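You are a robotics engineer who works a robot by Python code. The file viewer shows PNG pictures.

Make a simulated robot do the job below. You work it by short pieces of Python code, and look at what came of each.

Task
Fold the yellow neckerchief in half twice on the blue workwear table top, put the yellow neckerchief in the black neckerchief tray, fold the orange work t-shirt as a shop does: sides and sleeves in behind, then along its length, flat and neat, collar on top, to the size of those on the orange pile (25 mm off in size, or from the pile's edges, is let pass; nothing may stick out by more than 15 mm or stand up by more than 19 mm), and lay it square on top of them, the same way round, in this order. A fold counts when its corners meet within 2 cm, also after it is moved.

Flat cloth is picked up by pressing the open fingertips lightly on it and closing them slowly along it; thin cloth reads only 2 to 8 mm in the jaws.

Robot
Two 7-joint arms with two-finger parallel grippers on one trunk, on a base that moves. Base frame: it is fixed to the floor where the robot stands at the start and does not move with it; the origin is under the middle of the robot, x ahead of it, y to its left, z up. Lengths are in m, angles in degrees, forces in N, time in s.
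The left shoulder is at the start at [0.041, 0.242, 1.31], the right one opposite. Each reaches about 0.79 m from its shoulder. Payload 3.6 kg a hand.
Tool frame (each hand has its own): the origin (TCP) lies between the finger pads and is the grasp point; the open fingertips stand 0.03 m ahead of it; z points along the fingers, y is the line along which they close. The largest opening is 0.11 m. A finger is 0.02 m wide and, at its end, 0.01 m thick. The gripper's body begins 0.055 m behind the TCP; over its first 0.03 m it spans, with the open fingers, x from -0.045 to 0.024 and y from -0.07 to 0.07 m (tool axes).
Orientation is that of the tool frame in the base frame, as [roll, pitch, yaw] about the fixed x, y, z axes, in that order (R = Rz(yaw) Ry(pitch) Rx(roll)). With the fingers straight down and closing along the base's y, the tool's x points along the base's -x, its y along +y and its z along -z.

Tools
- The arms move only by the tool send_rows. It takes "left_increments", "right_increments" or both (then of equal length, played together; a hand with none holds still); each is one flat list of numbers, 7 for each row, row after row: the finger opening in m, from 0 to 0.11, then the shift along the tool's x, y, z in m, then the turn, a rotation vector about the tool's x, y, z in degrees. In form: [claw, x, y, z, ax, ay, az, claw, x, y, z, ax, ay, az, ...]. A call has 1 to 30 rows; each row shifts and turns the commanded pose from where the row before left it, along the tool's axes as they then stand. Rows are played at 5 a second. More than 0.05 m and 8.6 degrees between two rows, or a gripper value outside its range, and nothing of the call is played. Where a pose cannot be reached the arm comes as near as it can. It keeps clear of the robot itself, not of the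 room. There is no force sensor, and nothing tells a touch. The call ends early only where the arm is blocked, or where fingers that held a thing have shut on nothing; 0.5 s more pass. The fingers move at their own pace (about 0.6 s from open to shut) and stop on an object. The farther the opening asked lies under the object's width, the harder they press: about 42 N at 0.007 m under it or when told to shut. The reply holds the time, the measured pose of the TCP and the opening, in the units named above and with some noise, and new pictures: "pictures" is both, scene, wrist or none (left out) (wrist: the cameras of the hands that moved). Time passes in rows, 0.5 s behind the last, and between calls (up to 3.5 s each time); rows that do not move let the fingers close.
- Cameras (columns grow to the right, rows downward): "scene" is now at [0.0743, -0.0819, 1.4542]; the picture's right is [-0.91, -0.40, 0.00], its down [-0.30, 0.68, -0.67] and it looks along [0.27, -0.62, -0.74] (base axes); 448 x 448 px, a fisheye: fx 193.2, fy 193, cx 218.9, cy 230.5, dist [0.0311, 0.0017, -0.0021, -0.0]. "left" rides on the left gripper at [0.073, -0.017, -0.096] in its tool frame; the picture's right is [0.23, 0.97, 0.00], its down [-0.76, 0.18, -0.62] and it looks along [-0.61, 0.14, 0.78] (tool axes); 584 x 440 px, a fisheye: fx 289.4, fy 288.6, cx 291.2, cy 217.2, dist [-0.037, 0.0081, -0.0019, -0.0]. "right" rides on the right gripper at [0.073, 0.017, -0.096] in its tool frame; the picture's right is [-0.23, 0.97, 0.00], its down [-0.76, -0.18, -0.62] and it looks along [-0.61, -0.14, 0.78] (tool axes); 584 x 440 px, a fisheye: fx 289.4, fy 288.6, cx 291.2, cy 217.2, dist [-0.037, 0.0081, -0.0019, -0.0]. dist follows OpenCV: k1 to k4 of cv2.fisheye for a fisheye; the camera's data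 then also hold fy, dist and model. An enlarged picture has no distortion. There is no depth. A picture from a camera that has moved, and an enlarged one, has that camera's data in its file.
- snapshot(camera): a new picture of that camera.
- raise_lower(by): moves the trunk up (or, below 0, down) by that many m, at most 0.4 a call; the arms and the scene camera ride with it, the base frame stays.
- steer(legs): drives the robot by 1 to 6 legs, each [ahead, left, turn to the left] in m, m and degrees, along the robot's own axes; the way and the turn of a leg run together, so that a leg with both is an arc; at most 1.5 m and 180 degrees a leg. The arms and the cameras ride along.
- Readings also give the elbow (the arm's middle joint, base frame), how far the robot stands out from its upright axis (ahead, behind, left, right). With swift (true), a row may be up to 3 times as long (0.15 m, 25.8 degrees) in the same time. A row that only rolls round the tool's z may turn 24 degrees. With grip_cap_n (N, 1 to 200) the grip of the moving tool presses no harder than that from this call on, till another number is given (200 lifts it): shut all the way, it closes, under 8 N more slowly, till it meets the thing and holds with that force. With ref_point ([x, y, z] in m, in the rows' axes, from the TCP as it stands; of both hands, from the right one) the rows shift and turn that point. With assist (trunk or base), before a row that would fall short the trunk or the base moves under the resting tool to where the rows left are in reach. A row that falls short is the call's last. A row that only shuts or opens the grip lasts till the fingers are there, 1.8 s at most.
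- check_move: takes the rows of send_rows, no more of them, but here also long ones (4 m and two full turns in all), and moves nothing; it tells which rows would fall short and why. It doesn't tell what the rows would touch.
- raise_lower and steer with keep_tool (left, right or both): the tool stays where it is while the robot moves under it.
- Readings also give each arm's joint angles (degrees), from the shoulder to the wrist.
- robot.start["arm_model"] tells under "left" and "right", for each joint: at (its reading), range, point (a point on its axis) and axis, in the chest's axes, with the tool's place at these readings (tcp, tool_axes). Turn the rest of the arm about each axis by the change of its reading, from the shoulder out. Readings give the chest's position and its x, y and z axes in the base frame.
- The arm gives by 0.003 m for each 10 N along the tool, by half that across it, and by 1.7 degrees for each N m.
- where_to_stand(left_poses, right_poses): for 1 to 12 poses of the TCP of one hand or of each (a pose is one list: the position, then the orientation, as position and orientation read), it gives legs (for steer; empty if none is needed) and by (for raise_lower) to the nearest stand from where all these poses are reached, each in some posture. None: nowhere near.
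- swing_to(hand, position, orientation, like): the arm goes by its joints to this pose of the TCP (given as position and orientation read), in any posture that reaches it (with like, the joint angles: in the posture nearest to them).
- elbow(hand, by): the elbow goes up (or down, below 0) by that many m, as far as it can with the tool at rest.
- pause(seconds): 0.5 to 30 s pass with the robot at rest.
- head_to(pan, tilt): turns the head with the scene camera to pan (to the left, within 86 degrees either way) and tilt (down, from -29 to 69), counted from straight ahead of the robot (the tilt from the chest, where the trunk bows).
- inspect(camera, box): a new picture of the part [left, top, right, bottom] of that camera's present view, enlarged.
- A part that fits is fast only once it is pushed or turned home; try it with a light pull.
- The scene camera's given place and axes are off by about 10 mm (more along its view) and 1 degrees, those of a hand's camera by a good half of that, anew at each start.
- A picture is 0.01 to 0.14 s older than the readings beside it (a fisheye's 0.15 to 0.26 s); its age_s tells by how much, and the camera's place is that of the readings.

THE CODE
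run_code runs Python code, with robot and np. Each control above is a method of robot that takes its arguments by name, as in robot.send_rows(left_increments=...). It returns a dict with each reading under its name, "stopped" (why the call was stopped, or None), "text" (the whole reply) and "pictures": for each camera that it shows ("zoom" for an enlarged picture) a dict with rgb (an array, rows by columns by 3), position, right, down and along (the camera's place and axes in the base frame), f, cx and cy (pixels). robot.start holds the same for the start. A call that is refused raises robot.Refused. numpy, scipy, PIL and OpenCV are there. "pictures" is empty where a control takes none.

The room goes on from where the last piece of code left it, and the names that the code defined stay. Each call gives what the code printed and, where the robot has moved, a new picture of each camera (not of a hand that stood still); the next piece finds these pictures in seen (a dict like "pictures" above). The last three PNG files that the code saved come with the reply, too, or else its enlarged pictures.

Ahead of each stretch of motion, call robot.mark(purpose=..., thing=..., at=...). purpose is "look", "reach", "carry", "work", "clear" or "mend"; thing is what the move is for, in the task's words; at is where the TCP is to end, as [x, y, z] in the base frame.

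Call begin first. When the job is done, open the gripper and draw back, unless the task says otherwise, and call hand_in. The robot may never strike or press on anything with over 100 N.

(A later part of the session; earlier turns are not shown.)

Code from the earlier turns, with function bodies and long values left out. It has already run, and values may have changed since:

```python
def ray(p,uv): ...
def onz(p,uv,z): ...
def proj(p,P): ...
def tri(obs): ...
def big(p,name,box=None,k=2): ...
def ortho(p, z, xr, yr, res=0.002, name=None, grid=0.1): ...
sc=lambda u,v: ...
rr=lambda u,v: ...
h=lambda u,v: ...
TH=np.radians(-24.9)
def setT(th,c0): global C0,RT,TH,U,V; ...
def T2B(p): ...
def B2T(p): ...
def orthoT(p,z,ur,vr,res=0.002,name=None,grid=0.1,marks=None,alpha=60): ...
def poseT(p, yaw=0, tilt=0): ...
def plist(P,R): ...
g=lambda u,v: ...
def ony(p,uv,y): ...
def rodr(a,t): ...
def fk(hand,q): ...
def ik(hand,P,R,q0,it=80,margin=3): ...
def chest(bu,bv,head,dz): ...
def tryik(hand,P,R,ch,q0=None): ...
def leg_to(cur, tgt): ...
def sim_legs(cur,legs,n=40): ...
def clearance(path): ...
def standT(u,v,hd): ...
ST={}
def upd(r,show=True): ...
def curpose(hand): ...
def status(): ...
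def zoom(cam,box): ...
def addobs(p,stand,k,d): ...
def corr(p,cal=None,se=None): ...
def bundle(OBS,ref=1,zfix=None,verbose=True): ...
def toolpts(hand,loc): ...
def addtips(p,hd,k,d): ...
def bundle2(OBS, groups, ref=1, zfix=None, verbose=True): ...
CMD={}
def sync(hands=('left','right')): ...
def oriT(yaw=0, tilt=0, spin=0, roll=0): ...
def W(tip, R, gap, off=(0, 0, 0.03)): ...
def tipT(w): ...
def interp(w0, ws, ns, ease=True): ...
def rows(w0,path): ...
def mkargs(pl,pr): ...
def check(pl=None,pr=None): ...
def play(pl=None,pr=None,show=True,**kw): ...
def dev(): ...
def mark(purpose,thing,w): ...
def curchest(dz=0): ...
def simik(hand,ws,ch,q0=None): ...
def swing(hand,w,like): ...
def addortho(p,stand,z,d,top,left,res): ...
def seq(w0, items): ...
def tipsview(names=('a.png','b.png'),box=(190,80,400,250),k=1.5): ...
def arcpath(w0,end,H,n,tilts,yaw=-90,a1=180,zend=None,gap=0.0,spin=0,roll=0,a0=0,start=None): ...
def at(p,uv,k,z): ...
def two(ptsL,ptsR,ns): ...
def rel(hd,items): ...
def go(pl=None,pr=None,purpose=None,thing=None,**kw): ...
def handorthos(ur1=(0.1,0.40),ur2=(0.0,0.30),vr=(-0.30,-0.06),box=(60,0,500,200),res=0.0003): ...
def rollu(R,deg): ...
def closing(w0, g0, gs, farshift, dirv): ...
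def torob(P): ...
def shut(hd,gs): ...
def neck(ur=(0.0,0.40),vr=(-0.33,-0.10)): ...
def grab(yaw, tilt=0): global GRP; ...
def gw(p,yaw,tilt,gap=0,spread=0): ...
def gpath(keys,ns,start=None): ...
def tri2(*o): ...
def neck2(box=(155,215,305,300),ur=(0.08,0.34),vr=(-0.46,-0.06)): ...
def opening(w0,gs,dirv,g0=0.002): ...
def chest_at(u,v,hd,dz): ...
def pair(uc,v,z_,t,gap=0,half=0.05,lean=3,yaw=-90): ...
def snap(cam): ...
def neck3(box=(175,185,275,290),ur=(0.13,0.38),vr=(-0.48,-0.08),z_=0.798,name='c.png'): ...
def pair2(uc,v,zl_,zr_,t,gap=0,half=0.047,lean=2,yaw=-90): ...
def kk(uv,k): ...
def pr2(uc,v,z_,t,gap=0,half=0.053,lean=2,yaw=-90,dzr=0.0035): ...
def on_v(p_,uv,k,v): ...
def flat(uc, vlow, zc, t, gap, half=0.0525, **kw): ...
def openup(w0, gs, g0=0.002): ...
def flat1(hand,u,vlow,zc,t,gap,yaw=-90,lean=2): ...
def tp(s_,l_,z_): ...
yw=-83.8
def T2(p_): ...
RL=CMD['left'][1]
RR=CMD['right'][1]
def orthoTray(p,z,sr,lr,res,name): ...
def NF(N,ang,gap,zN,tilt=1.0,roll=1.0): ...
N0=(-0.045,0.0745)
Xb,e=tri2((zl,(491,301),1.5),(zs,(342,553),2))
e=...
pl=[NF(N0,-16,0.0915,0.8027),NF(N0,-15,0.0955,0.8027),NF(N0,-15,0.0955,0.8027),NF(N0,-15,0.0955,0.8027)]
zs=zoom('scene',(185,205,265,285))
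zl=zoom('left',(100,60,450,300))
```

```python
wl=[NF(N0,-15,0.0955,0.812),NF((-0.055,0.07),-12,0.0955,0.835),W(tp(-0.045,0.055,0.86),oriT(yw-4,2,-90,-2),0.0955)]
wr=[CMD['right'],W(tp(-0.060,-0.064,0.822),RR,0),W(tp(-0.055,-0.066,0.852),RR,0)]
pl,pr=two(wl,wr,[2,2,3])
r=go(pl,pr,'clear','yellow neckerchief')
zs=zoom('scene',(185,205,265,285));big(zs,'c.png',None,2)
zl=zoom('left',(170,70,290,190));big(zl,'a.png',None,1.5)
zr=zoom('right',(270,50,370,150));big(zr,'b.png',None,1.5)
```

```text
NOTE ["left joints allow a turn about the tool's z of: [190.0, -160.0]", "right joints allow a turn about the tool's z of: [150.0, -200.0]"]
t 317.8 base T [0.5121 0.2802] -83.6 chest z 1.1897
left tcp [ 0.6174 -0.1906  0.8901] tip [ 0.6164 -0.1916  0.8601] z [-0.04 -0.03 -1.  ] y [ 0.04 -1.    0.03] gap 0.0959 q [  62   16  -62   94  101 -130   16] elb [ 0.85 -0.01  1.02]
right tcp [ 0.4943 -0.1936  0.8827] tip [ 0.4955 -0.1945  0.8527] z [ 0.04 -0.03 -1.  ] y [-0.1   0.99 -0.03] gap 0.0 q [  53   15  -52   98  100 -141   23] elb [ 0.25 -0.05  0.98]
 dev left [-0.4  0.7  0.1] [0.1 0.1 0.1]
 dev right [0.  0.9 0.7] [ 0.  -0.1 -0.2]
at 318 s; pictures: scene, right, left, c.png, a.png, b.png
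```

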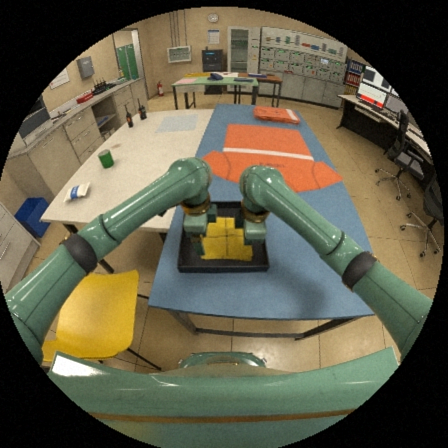

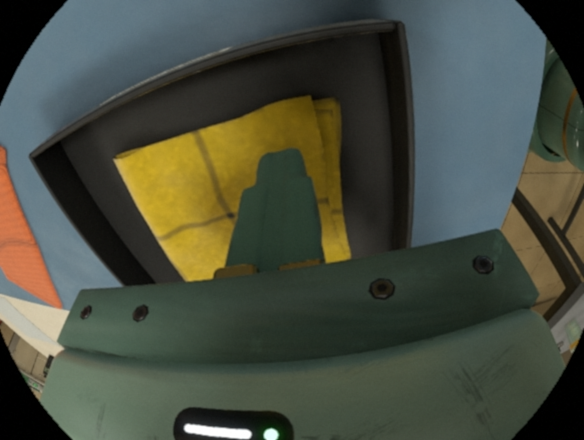

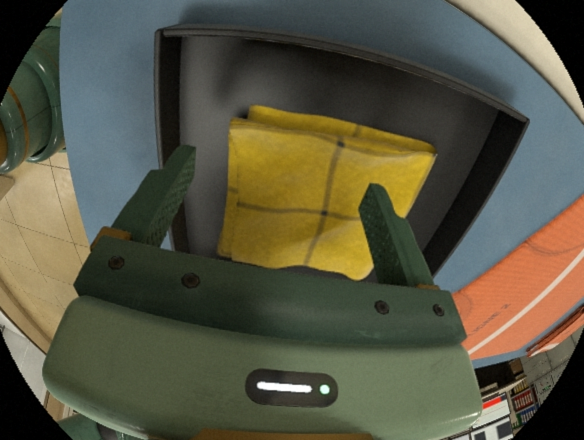

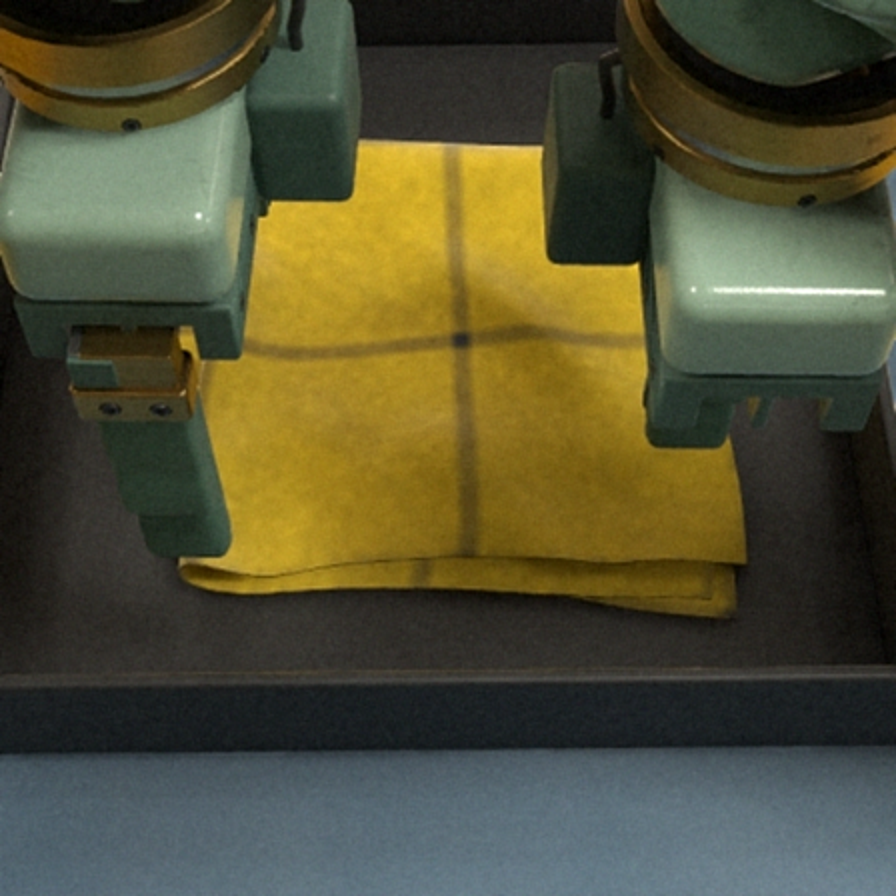

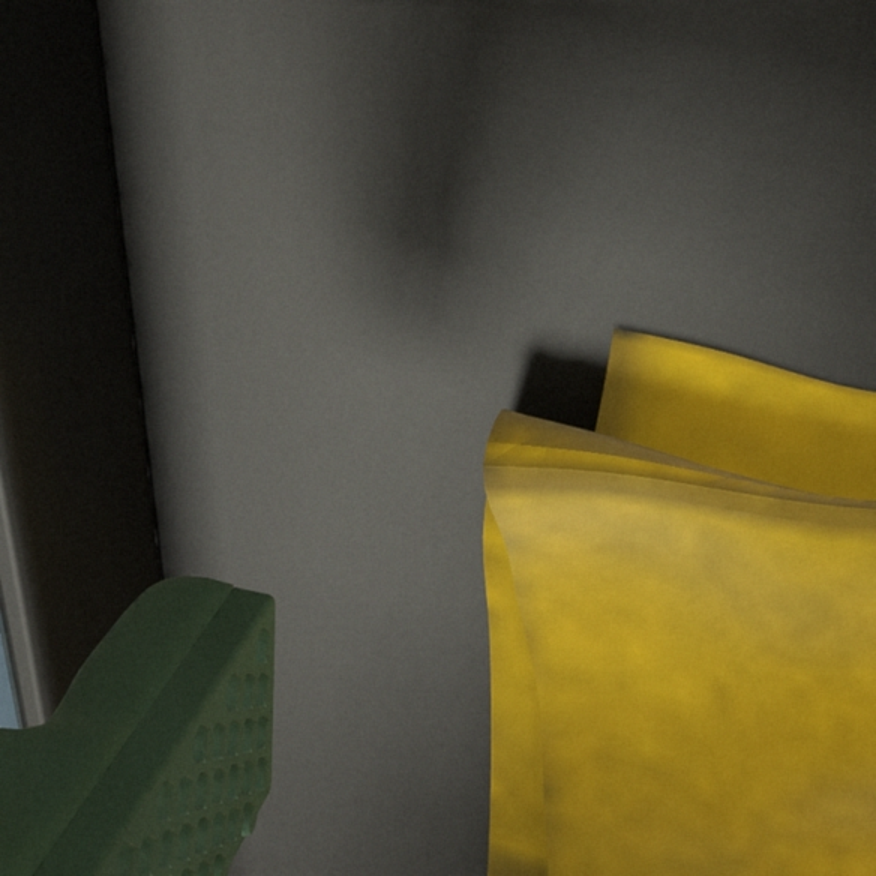

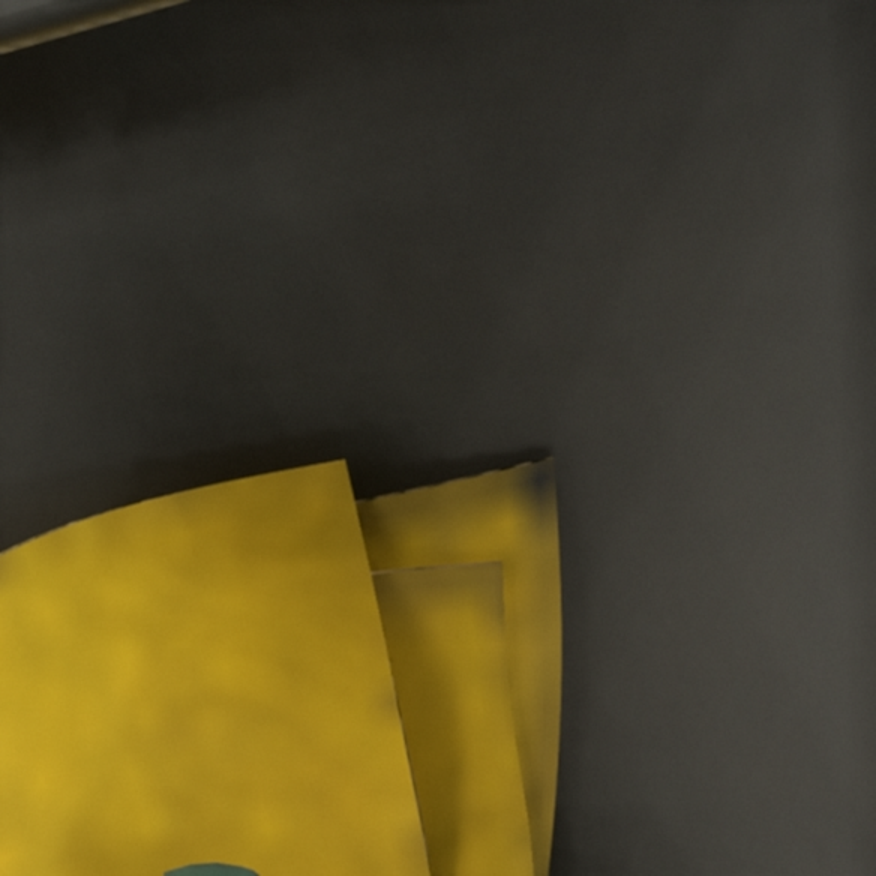

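```python
PTS={}
for nm,p_,uv,uvs in [('top crease',zl,(503,410),(179,568)),
                 ('l4',zr,(345,460),(747,564)),('l3',zr,(501,562),(712,598)),('l2',zr,(553,457),(735,616))]:
    X,e=tri2((p_,uv,1.5),(zs,uvs,2));PTS[nm]=T2(X);print(nm,T2(X),e,'| at z:',T2(at(p_,uv,1.5,0.805)),T2(at(zs,uvs,2,0.805)))
PTS['bottom crease']=T2(at(zl,(615,329),1.5,0.8015));print(PTS['bottom crease'])
for a_,b_ in [('l4','l3'),('l4','l2'),('l3','l2'),('top crease','bottom crease')]:
    print(a_,b_,np.round(PTS[a_]-PTS[b_],4),np.linalg.norm(PTS[a_]-PTS[b_]).round(4))
zl2=zoom('left',(200,200,300,290));big(zl2,'a.png',None,1.5)
zs2=zoom('scene',(235,245,265,275));big(zs2,'b.png',None,2)
```

```text
top crease [-0.0791  0.0669  0.8112] [0.0009 0.0009] | at z: [-0.0804  0.0652  0.805 ] [-0.0751  0.067   0.805 ]
l4 [-0.0757 -0.0885  0.8093] [0.0017 0.0017] | at z: [-0.0744 -0.0859  0.805 ] [-0.0747 -0.0904  0.805 ]
l3 [-0.0865 -0.078   0.8095] [0.0015 0.0015] | at z: [-0.0856 -0.0752  0.805 ] [-0.0852 -0.0797  0.805 ]
l2 [-0.0913 -0.0842  0.8076] [0.0011 0.0011] | at z: [-0.0908 -0.0825  0.805 ] [-0.0908 -0.0854  0.805 ]
[-0.0691  0.0747  0.8015]
l4 l3 [ 0.0108 -0.0105 -0.0002] 0.0151
l4 l2 [ 0.0156 -0.0043  0.0017] 0.0163
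l3 l2 [0.0048 0.0062 0.0019] 0.0081
top crease bottom crease [-0.01   -0.0078  0.0097] 0.016
at 318 s; pictures: a.png, b.png
```

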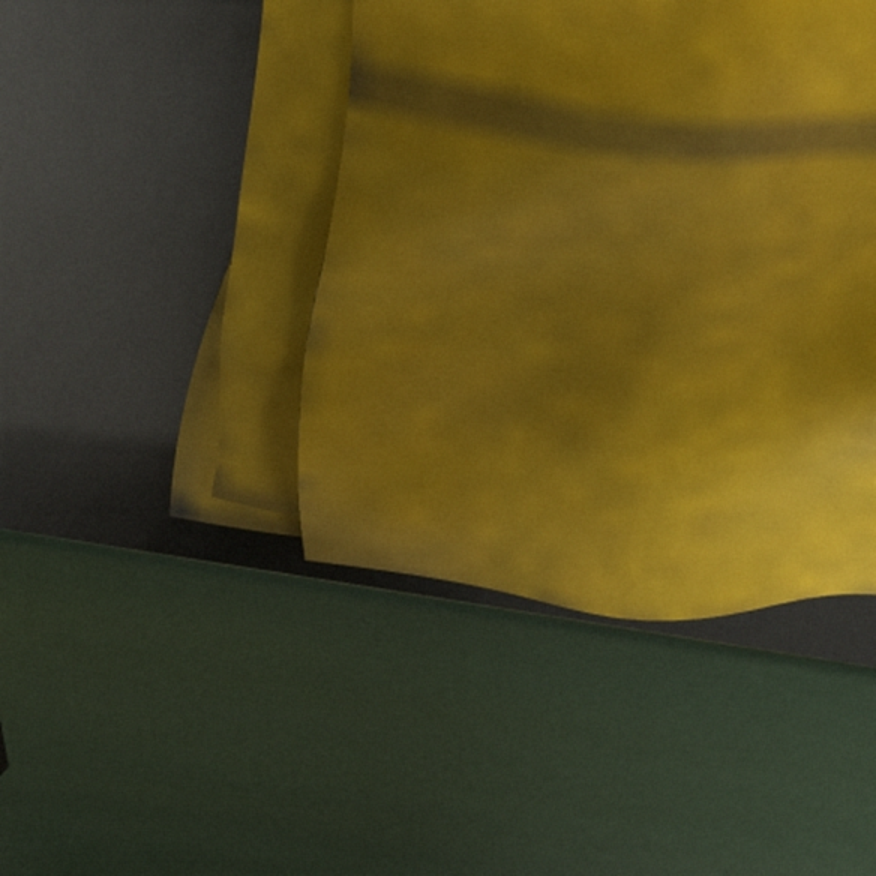

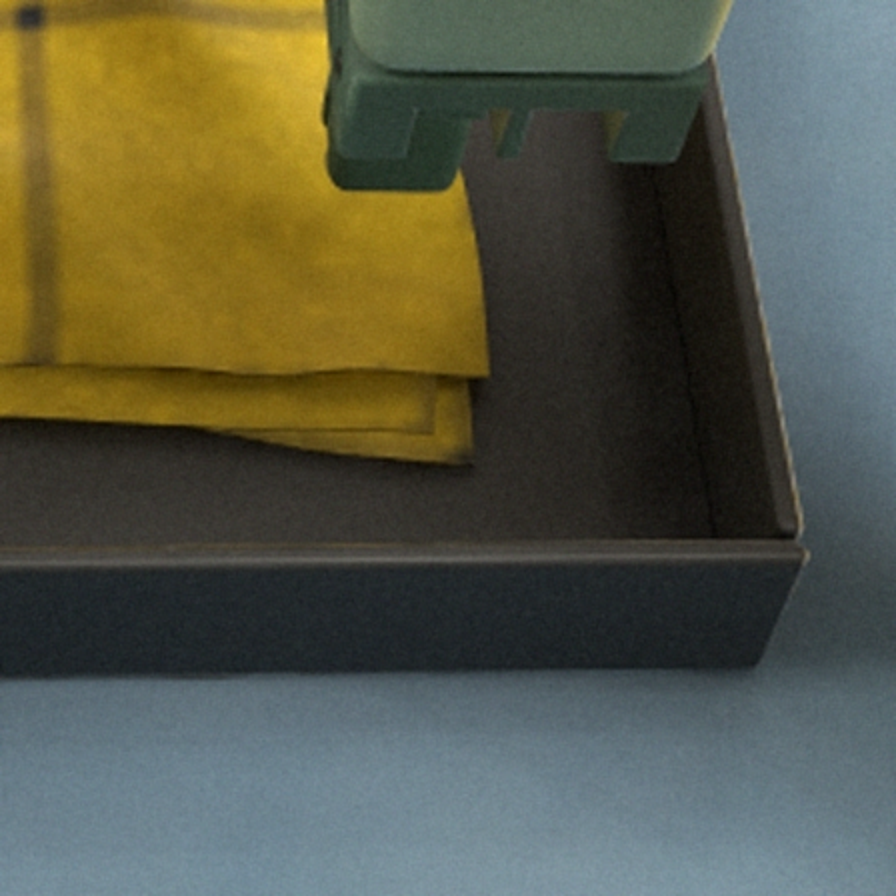

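```python
import os
print(T2(at(zl2,(670,620),1.5,0.815)),T2(at(zl2,(305,560),1.5,0.806)))
wl=[W(tp(-0.050,0.050,0.825),RL,0.0),W(tp(-0.052,0.050,0.8055),RL,0.0),W(tp(-0.052,0.050,0.8055),RL,0.0),W(tp(-0.052,0.050,0.8055),RL,0.0)]
wr=[W(tp(0.0,-0.070,0.830),RR,0),W(tp(-0.002,-0.072,0.8115),RR,0),W(tp(-0.03,-0.071,0.8112),RR,0),W(tp(-0.058,-0.069,0.8112),RR,0)]
pl,pr=two(wl,wr,[5,3,4,4])
r=go(pl,pr,'work','yellow neckerchief')
zs=zoom('scene',(185,205,265,285));big(zs,'c.png',None,2)
zr=zoom('right',(220,70,380,230));big(zr,'b.png',None,1.5)
```

```text
[-0.0308 -0.0773  0.815 ] [-0.0736 -0.0836  0.806 ]
NOTE ["left joints allow a turn about the tool's z of: [180.0, -160.0]", "right joints allow a turn about the tool's z of: [170.0, -180.0]"]
t 321.5 base T [0.5121 0.2802] -83.6 chest z 1.1899
left tcp [ 0.6115 -0.1843  0.8362] tip [ 0.6106 -0.1855  0.8062] z [-0.03 -0.04 -1.  ] y [ 0.11 -0.99  0.04] gap 0.0 q [  56   14  -63   90   89 -122   13] elb [0.84 0.01 0.99]
right tcp [ 0.4917 -0.1909  0.8412] tip [ 0.4929 -0.1919  0.8112] z [ 0.04 -0.03 -1.  ] y [-0.1   0.99 -0.04] gap 0.0 q [  47   14  -50   95   89 -135   14] elb [ 0.25 -0.03  0.96]
 dev left [-0.5  0.4  0.7] [-0.2  0.1  0.1]
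 dev right [0.8 0.9 0. ] [-0.1 -0.1 -0.2]
at 321 s; pictures: scene, right, left, c.png, b.png
```

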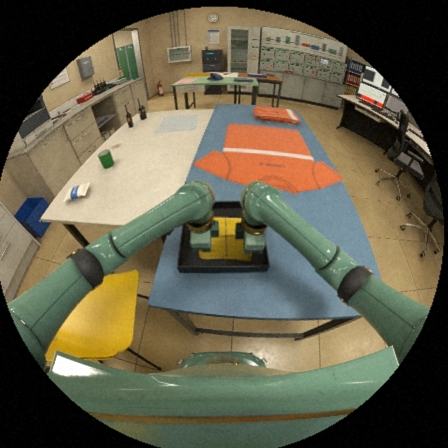

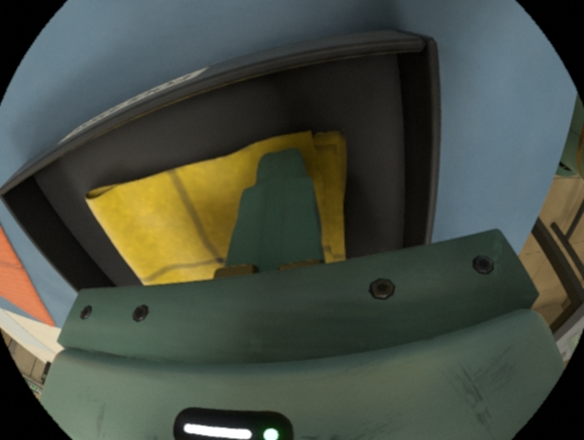

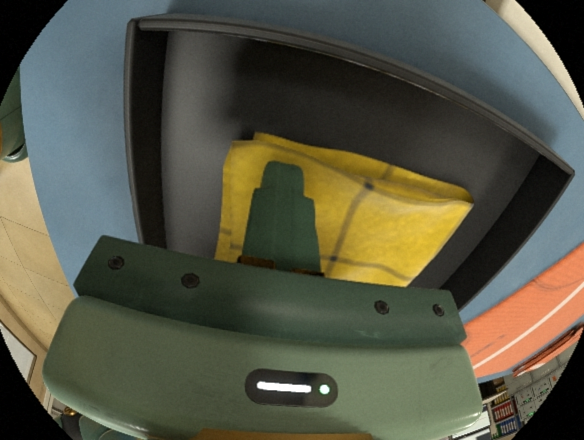

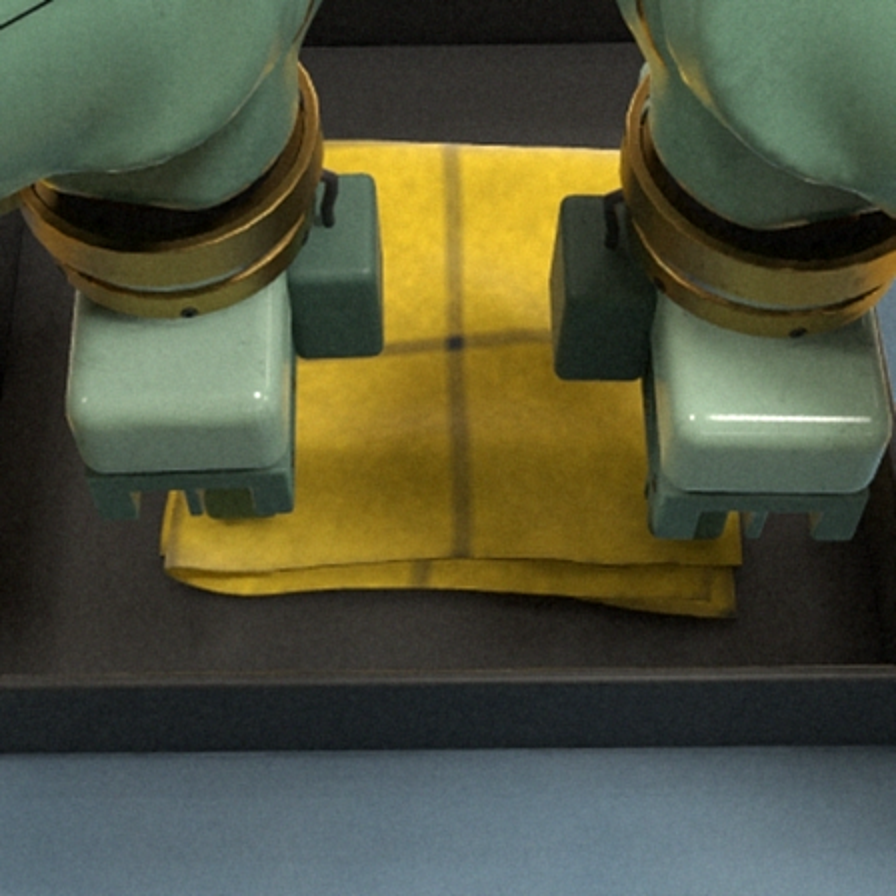

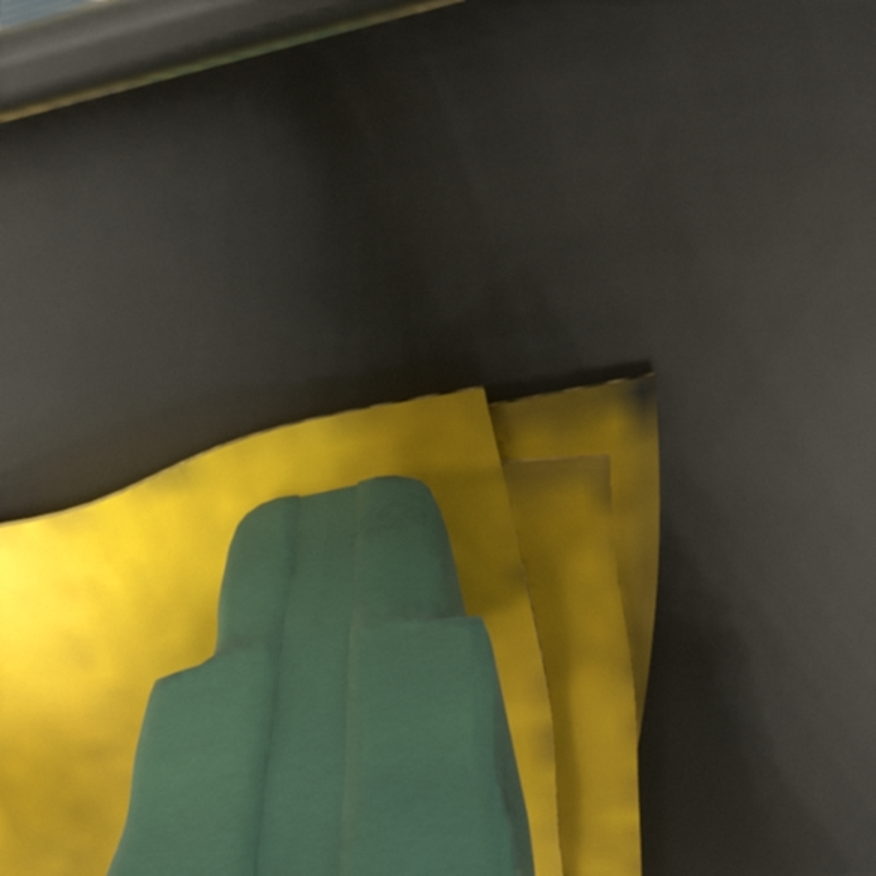

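```python
RR1=oriT(yw,-0.3,90,1.5)
def RF(sN,gap,z_): return W(tp(sN+(gap+0.01)/2,-0.069,z_),RR1,gap)
pr=interp(CMD['right'],[RF(-0.061,0.02,0.823),RF(-0.058,0.058,0.821),RF(-0.058,0.058,0.8085)],[2,2,3])
pr+=[RF(-0.058,0.058,0.8085)]+[RF(-0.058-d,0.058+d,0.8085) for d in (0.0035,0.007,0.0105)]+[RF(-0.0685,0.0685,0.8085)]
r=go(None,pr,'work','yellow neckerchief')
zs=zoom('scene',(185,205,265,285));big(zs,'c.png',None,2)
zr=zoom('right',(170,70,440,260));big(zr,'b.png',None,1.5)
```

```text
NOTE ["right joints allow a turn about the tool's z of: [180.0, -180.0]"]
t 323.9 base T [0.5121 0.2802] -83.6 chest z 1.1897
left tcp [ 0.6116 -0.1842  0.8362] tip [ 0.6106 -0.1855  0.8062] z [-0.03 -0.04 -1.  ] y [ 0.11 -0.99  0.04] gap 0.0 q [  56   14  -63   90   90 -122   13] elb [0.84 0.01 0.99]
right tcp [ 0.4951 -0.2211  0.8393] tip [ 0.4959 -0.2209  0.8093] z [ 0.03  0.01 -1.  ] y [-0.11  0.99  0.  ] gap 0.0683 q [  50   10  -47   85   88 -134    8] elb [ 0.27 -0.04  0.97]
 dev left [-0.4  0.4  0.7] [-0.2  0.1  0.1]
 dev right [0.7 0.5 0.8] [-0.1 -0.1 -0.1]
at 324 s; pictures: scene, right, c.png, b.png
```

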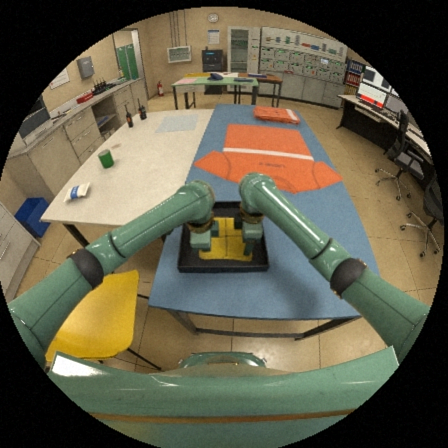

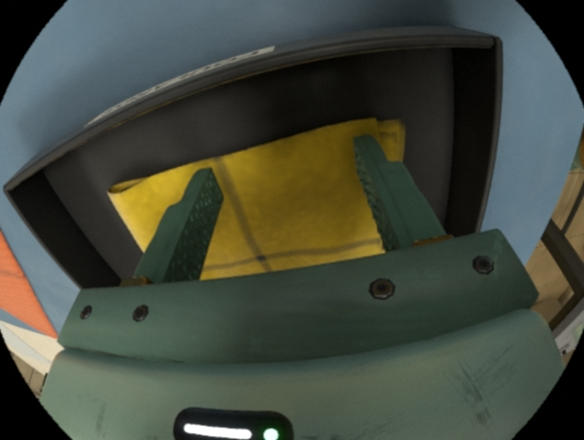

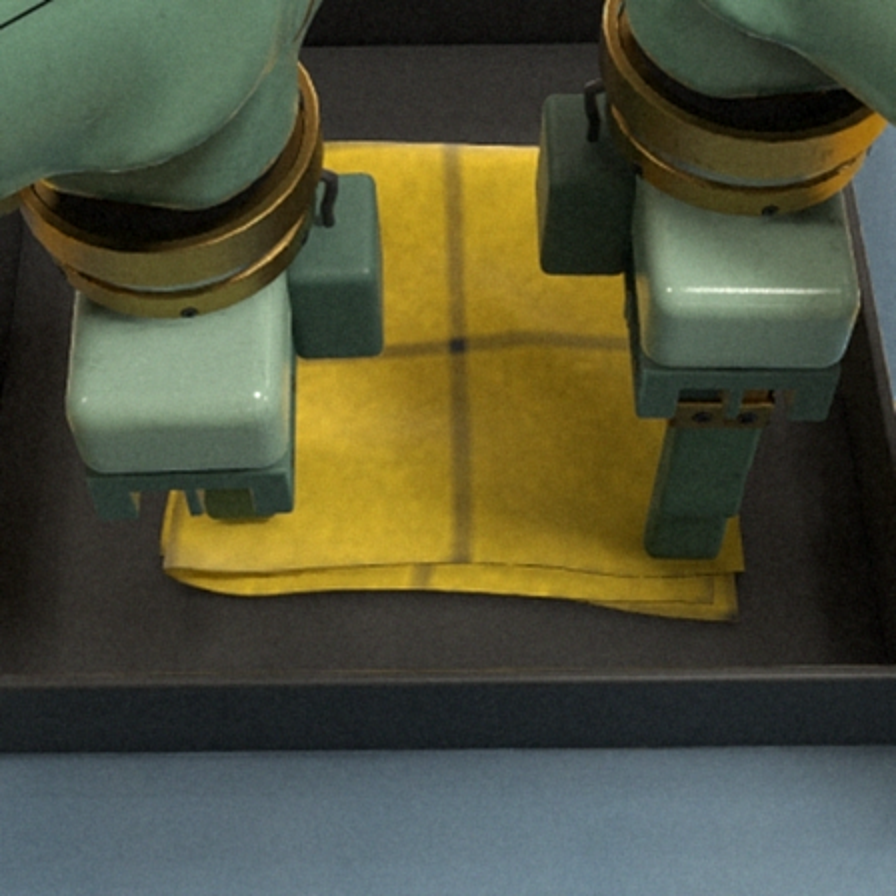

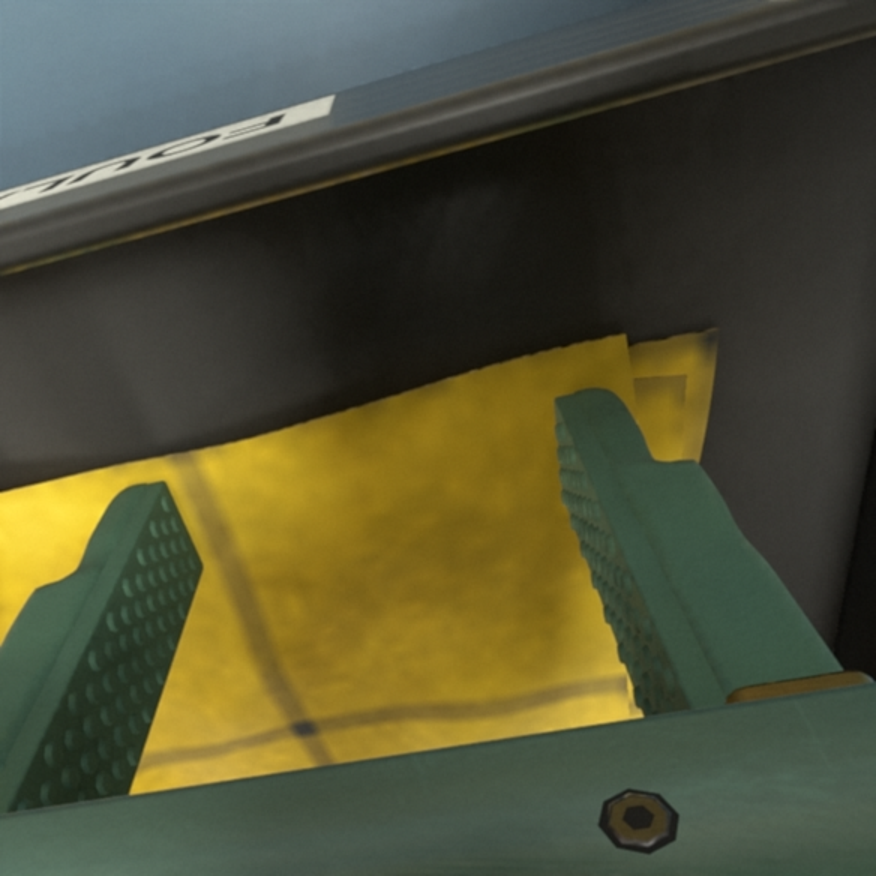

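```python
def B_(x,y,z,base=None):
    # robot-relative point -> table frame
    b=base if base is not None else ST['robot x, y, heading']
    if base is None: q=B2T([b[0],b[1],0]);u0,v0,h=q[0],q[1],b[2]-np.degrees(TH)
    else: u0,v0,h=base
    c,s_=np.cos(np.radians(h)),np.sin(np.radians(h));return [u0+c*x-s_*y,v0+s_*x+c*y,z]
wl=[W(tp(-0.052,0.050,0.816),RL,0.0),W(tp(-0.055,0.075,0.88),RL,0.015),W(B_(0.43,0.29,0.94),oriT(yw,8,-90,0),0.045)]
wr=[RF(-0.0685,0.0685,0.819),W(tp(-0.045,-0.09,0.883),RR1,0.06),W(B_(0.43,-0.29,0.94),oriT(yw,8,90,0),0.045)]
pl,pr=two(wl,wr,[2,3,7])
r=go(pl,pr,'clear','yellow neckerchief')
zs=zoom('scene',(185,205,265,285));big(zs,'c.png',None,2)
zp_end=zoom('scene',(245,88,307,140));big(zp_end,'a.png',None,2)
ps=snap('scene');orthoT([corr(ps)],0.0,(-1.5,1.0),(-2.2,0.8),0.0035,'b.png',grid=0.25);
```

```text
NOTE ["left joints allow a turn about the tool's z of: [200.0, -170.0]", "right joints allow a turn about the tool's z of: [170.0, -200.0]"]
t 327.2 base T [0.5121 0.2803] -83.6 chest z 1.1897
left tcp [ 0.8473 -0.11    0.9709] tip [ 0.8478 -0.1141  0.9412] z [ 0.02 -0.14 -0.99] y [ 0.11 -0.98  0.14] gap 0.0454 q [  56   60  -46  125  116 -127    8] elb [1.04 0.12 1.09]
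right tcp [ 0.2716 -0.1745  0.9703] tip [ 0.2722 -0.1788  0.9406] z [ 0.02 -0.14 -0.99] y [-0.11  0.98 -0.14] gap 0.0442 q [  49   56  -36  125  118 -135   12] elb [0.05 0.02 1.06]
 dev left [-0.5  0.7  1.2] [ 0.1 -0.1 -0.1]
 dev right [0.3 0.7 0.6] [-0.3 -0.2 -0. ]
at 327 s; pictures: scene, right, left, c.png, a.png, b.png
```

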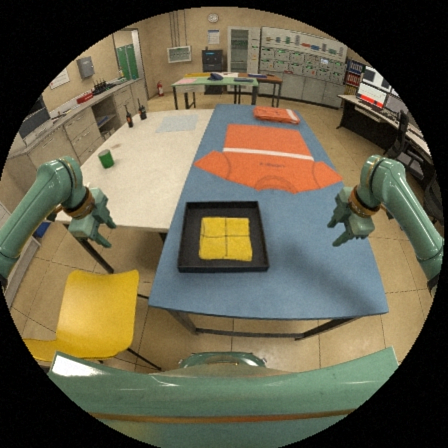

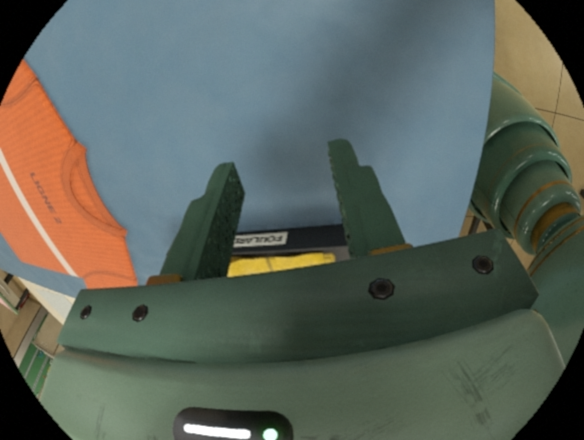

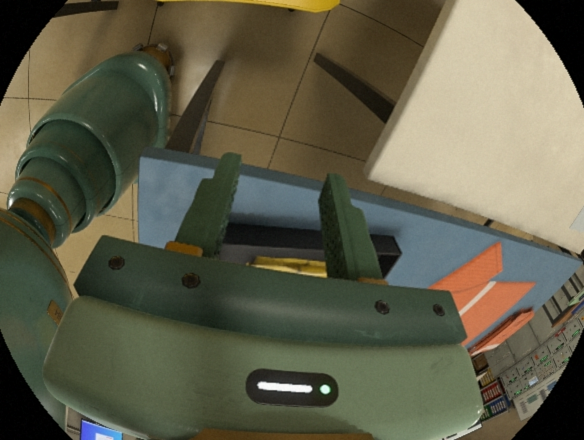

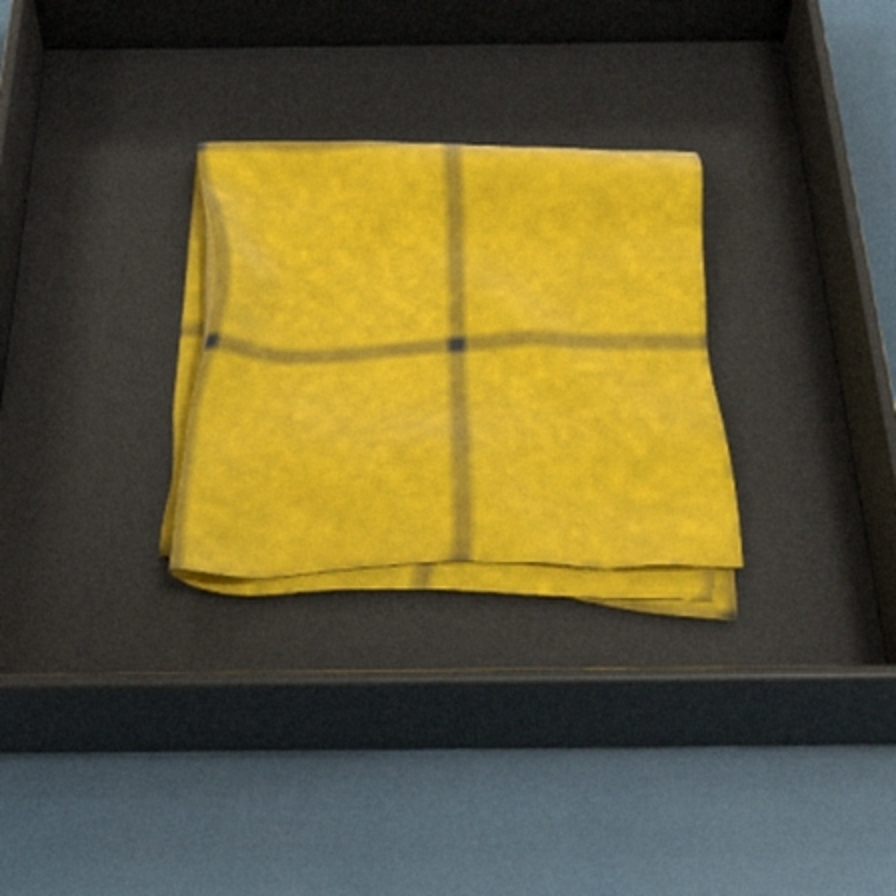

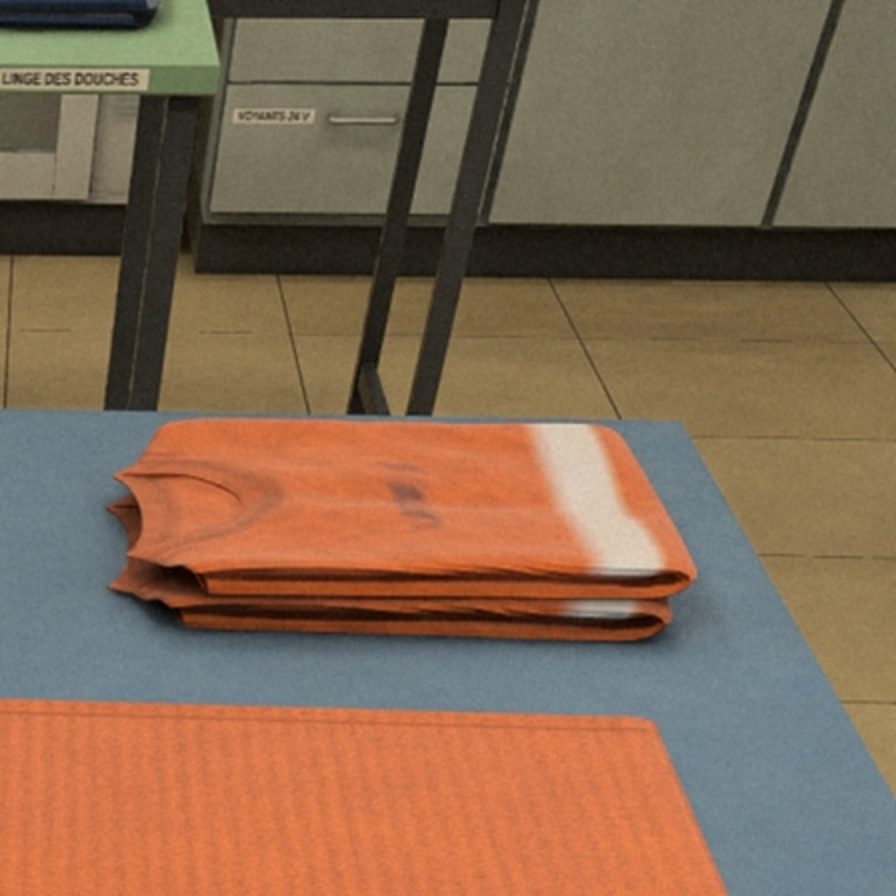

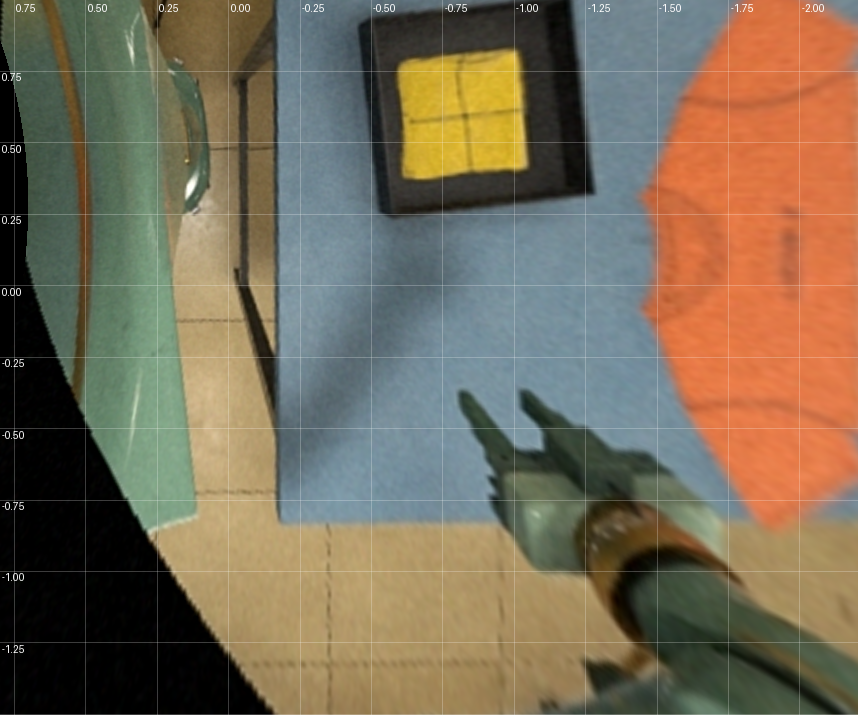

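```python
print(ST.keys()); print({k:v for k,v in ST.items() if 'stand' in k or 'out' in k})
print([ (j['range']) for j in robot.start['arm_model']['left']['joints']] if 'joints' in robot.start['arm_model']['left'] else robot.start['arm_model']['left'].keys())
def LR(uL,uR,z_,t,gap,vL=-0.545,vR=-1.17,dzr=0.0035):
    return W((uL,vL,z_),oriT(0,t,-90,0),gap),W((uR,vR,z_+dzr),oriT(0,t,90,0),gap)
keys=[(0.233,0.795,0),(0.28,0.95,10),(0.34,1.08,20),(0.2,0.98,25),(0.05,0.805,35),(0.0,0.86,35),(0.32,0.795,0),(0.2,0.96,5),(0.07,1.06,10),(0.2,0.95,0),(0.34,0.805,-15)]
for ub,dz in [(-0.26,-0.12),(-0.28,-0.2)]:
    ch=chest_at(ub,-0.857,0,dz);print(ub,dz)
    simik('left',[LR(u,u,z_,t,0)[0] for u,z_,t in keys],ch)
```

```text
dict_keys(['stopped', 'time_s', 'left_position', 'left_orientation', 'left_finger_gap', 'left_joint angles', 'left_elbow', 'right_position', 'right_orientation', 'right_finger_gap', 'right_joint angles', 'right_elbow', 'trunk travel left (down, up)', 'robot x, y, heading', 'stands out', 'chest position', 'chest axes', 'head pan, tilt', 'arm_model', 'cut short', "left joints allow a turn about the tool's z of", "right joints allow a turn about the tool's z of", 'right hand out of reach, approached as far as the arm can', 'stopped in row 5 (left hand)'])
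{'stands out': [0.47, 0.3, 0.58, 0.57], "left joints allow a turn about the tool's z of": [200.0, -170.0], "right joints allow a turn about the tool's z of": [170.0, -200.0], 'right hand out of reach, approached as far as the arm can': "row 5 (row 5: the arm would meet the robot's body; short by 0.025 m and 0.0 degrees)"}
dict_keys(['at', 'range', 'point', 'axis', 'slides', 'tcp', 'tool_axes'])
-0.26 -0.12
left [ 0.233 -0.545  0.795] [  44   43  -42   92   93 -117  -20] 0.0 [-0.03 -0.42  1.01]
left [ 0.28  -0.545  0.95 ] [  61   46  -41   99  109 -132   -7] 0.0 [ 0.01 -0.4   1.07]
left [ 0.34  -0.545  1.08 ] [  79   41  -40   90  113 -139   -6] 0.0 [ 0.06 -0.42  1.13]
left [ 0.2   -0.545  0.98 ] [  44   63  -28  131   99 -119   -1] 0.0 [-0.07 -0.34  1.08]
left [ 0.05  -0.545  0.805] [-23  75 -26 141  15 -66   6] 0.0147 [-0.21 -0.32  1.09]
left [ 0.    -0.545  0.86 ] [-20  95 -44 141 -13 -55  36] 0.0776 [-0.16 -0.3   1.18]
left [ 0.32  -0.545  0.795] [  58   31  -46   64   88 -112  -34] 0.0002 [ 0.04 -0.47  1.03]
left [ 0.2   -0.545  0.96 ] [  62   58  -46  115  122 -132    5] 0.0 [-0.03 -0.36  1.1 ]
left [ 0.07  -0.545  1.06 ] [  73   78  -40  141  149 -134   21] 0.0097 [-0.1  -0.31  1.17]
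left [ 0.2   -0.545  0.95 ] [  62   55  -46  110  127 -138    7] 0.0 [-0.02 -0.37  1.09]
left [ 0.34  -0.545  0.805] [  73   11  -25   20   67 -120  -51] 0.0106 [ 0.12 -0.59  1.12]
-0.28 -0.2
left [ 0.233 -0.545  0.795] [  58   49  -44  101  110 -128   -6] 0.0 [-0.01 -0.39  0.97]
left [ 0.28  -0.545  0.95 ] [  80   50  -47  101  127 -141    4] 0.0 [ 0.03 -0.39  1.04]
left [ 0.34  -0.545  1.08 ] [  98   41  -47   85  129 -149    3] 0.0001 [ 0.07 -0.42  1.11]
left [ 0.2   -0.545  0.98 ] [  69   66  -35  131  120 -129    9] 0.0 [-0.05 -0.34  1.05]
left [ 0.05  -0.545  0.805] [-22 103 -21 141  11 -48  26] 0.0797 [-0.12 -0.31  1.14]
left [ 0.    -0.545  0.86 ] [ 26 119 -73 141 -29 -16  43] 0.1316 [-0.2  -0.33  1.23]
left [ 0.32  -0.545  0.795] [-63 144  45  76 132 -70 -42] 0.0 [ 0.08 -0.45  1.15]
left [ 0.2   -0.545  0.96 ] [-24 126  36 115 134 -83 -22] 0.0 [-0.04 -0.37  1.25]
left [ 0.07  -0.545  1.06 ] [  17  112   28  136  154 -106   -4] 0.0 [-0.16 -0.33  1.24]
left [ 0.2   -0.545  0.95 ] [-27 129  37 111 139 -85 -24] 0.0 [-0.03 -0.38  1.25]
left [ 0.34  -0.545  0.805] [-63 144  48  69 145 -87 -44] 0.0541 [ 0.08 -0.45  1.15]
at 327 s; pictures: none, as the robot has not moved
```

```python
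print(robot.start['arm_model']['left']['range'],ST['trunk travel left (down, up)'])
way=[standT(0.10,0.33,-78),standT(-0.30,0.17,-38),standT(-0.37,-0.25,-5),standT(-0.335,-0.857,0)]
cur=list(ST['robot x, y, heading']);legs=[]
for w_ in way: legs.append(leg_to(cur,w_));cur=w_
print(np.round(legs,3));pth=sim_legs(ST['robot x, y, heading'],legs);cl=clearance(pth);print(np.round(cl[::8],2),cl.min())
ch=chest_at(-0.335,-0.857,0,-0.12)
keys=[(0.233,0.795,0),(0.28,0.95,5),(0.34,1.07,10),(0.2,0.95,15),(0.06,0.805,25),(0.04,0.86,20)]
q=simik('left',[LR(u,u,z_,t,0)[0] for u,z_,t in keys],ch)
ch=chest_at(-0.26,-0.857,0,-0.12)
keys=[(0.32,0.795,0),(0.24,0.98,0),(0.05,1.045,-8),(0.18,0.915,-10),(0.305,0.805,-12)]
q=simik('left',[LR(u,u,z_,t,0)[0] for u,z_,t in keys],ch)
```

```text
[[-66.0, 170.0], [-23.0, 147.0], [-147.0, 147.0], [2.0, 144.0], [-164.0, 164.0], [-164.0, 164.0], [-172.0, 172.0]] [-0.303, 0.46]
[[-0.115 -0.399  5.6  ]
 [-0.078 -0.433 40.   ]
 [ 0.09  -0.422 33.   ]
 [ 0.061 -0.605  5.   ]]
[0.06 0.07 0.07 0.08 0.09 0.1  0.09 0.1  0.1  0.12 0.13 0.13 0.12 0.12
 0.14 0.15 0.15 0.15 0.14 0.14] 0.0566922341551333
left [ 0.233 -0.545  0.795] [  55   32  -41   69   87 -115  -32] 0.0 [-0.05 -0.47  1.01]
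left [ 0.28  -0.545  0.95 ] [  71   31  -41   69  103 -135  -19] 0.0001 [-0.   -0.47  1.08]
left [ 0.34  -0.545  1.07 ] [  91   22  -39   46   97 -137  -29] 0.0002 [ 0.04 -0.52  1.17]
left [ 0.2   -0.545  0.95 ] [  54   46  -33  105  103 -132   -7] 0.0 [-0.08 -0.4   1.05]
left [ 0.06  -0.545  0.805] [  0  54 -17 131  57 -92 -20] 0.0 [-0.26 -0.37  0.99]
left [ 0.04  -0.545  0.86 ] [   4   60  -14  139   76 -106   -9] 0.0 [-0.24 -0.35  1.03]
left [ 0.32  -0.545  0.795] [  56   30  -41   64   85 -114  -34] 0.0001 [ 0.04 -0.48  1.02]
left [ 0.24  -0.545  0.98 ] [  70   50  -49  100  132 -144    8] 0.0 [ 0.02 -0.39  1.1 ]
left [ 0.05  -0.545  1.045] [  92   76  -66  135  161 -137   24] 0.0002 [-0.08 -0.32  1.19]
left [ 0.18  -0.545  0.915] [  71   57  -65  105  130 -129    1] 0.0 [-0.01 -0.37  1.11]
left [ 0.305 -0.545  0.805] [  68   28  -58   51  103 -120  -33] 0.0 [ 0.07 -0.49  1.06]
at 327 s; pictures: none, as the robot has not moved
```

```python
robot.mark(purpose='reach',thing='orange work t-shirt',at=[float(x) for x in T2B((0.10,-0.567,0.97))])
r=robot.steer(legs=[[float(x) for x in l] for l in legs]);upd(r);sync()
ps=snap('scene');big(ps,'a.png',None,2)
orthoT([corr(ps)],0.797,(-0.1,0.85),(-1.8,0.05),0.002,'b.png',grid=0.1);
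```

```text
t 338.6 base T [-0.3314 -0.8586] -0.1 chest z 1.1894
left tcp [ 0.0895 -0.5667  0.971 ] tip [ 0.0936 -0.5666  0.9413] z [ 0.14  0.   -0.99] y [ 0.99 -0.    0.14] gap 0.0454 q [  56   60  -46  125  116 -127    8] elb [-0.12 -0.35  1.09]
right tcp [ 0.092  -1.1454  0.9704] tip [ 0.0963 -1.1454  0.9407] z [ 0.14  0.   -0.99] y [-0.99 -0.   -0.14] gap 0.0442 q [  50   56  -37  125  118 -136   12] elb [-0.12 -1.35  1.06]
at 339 s; pictures: scene, right, left, a.png, b.png
```

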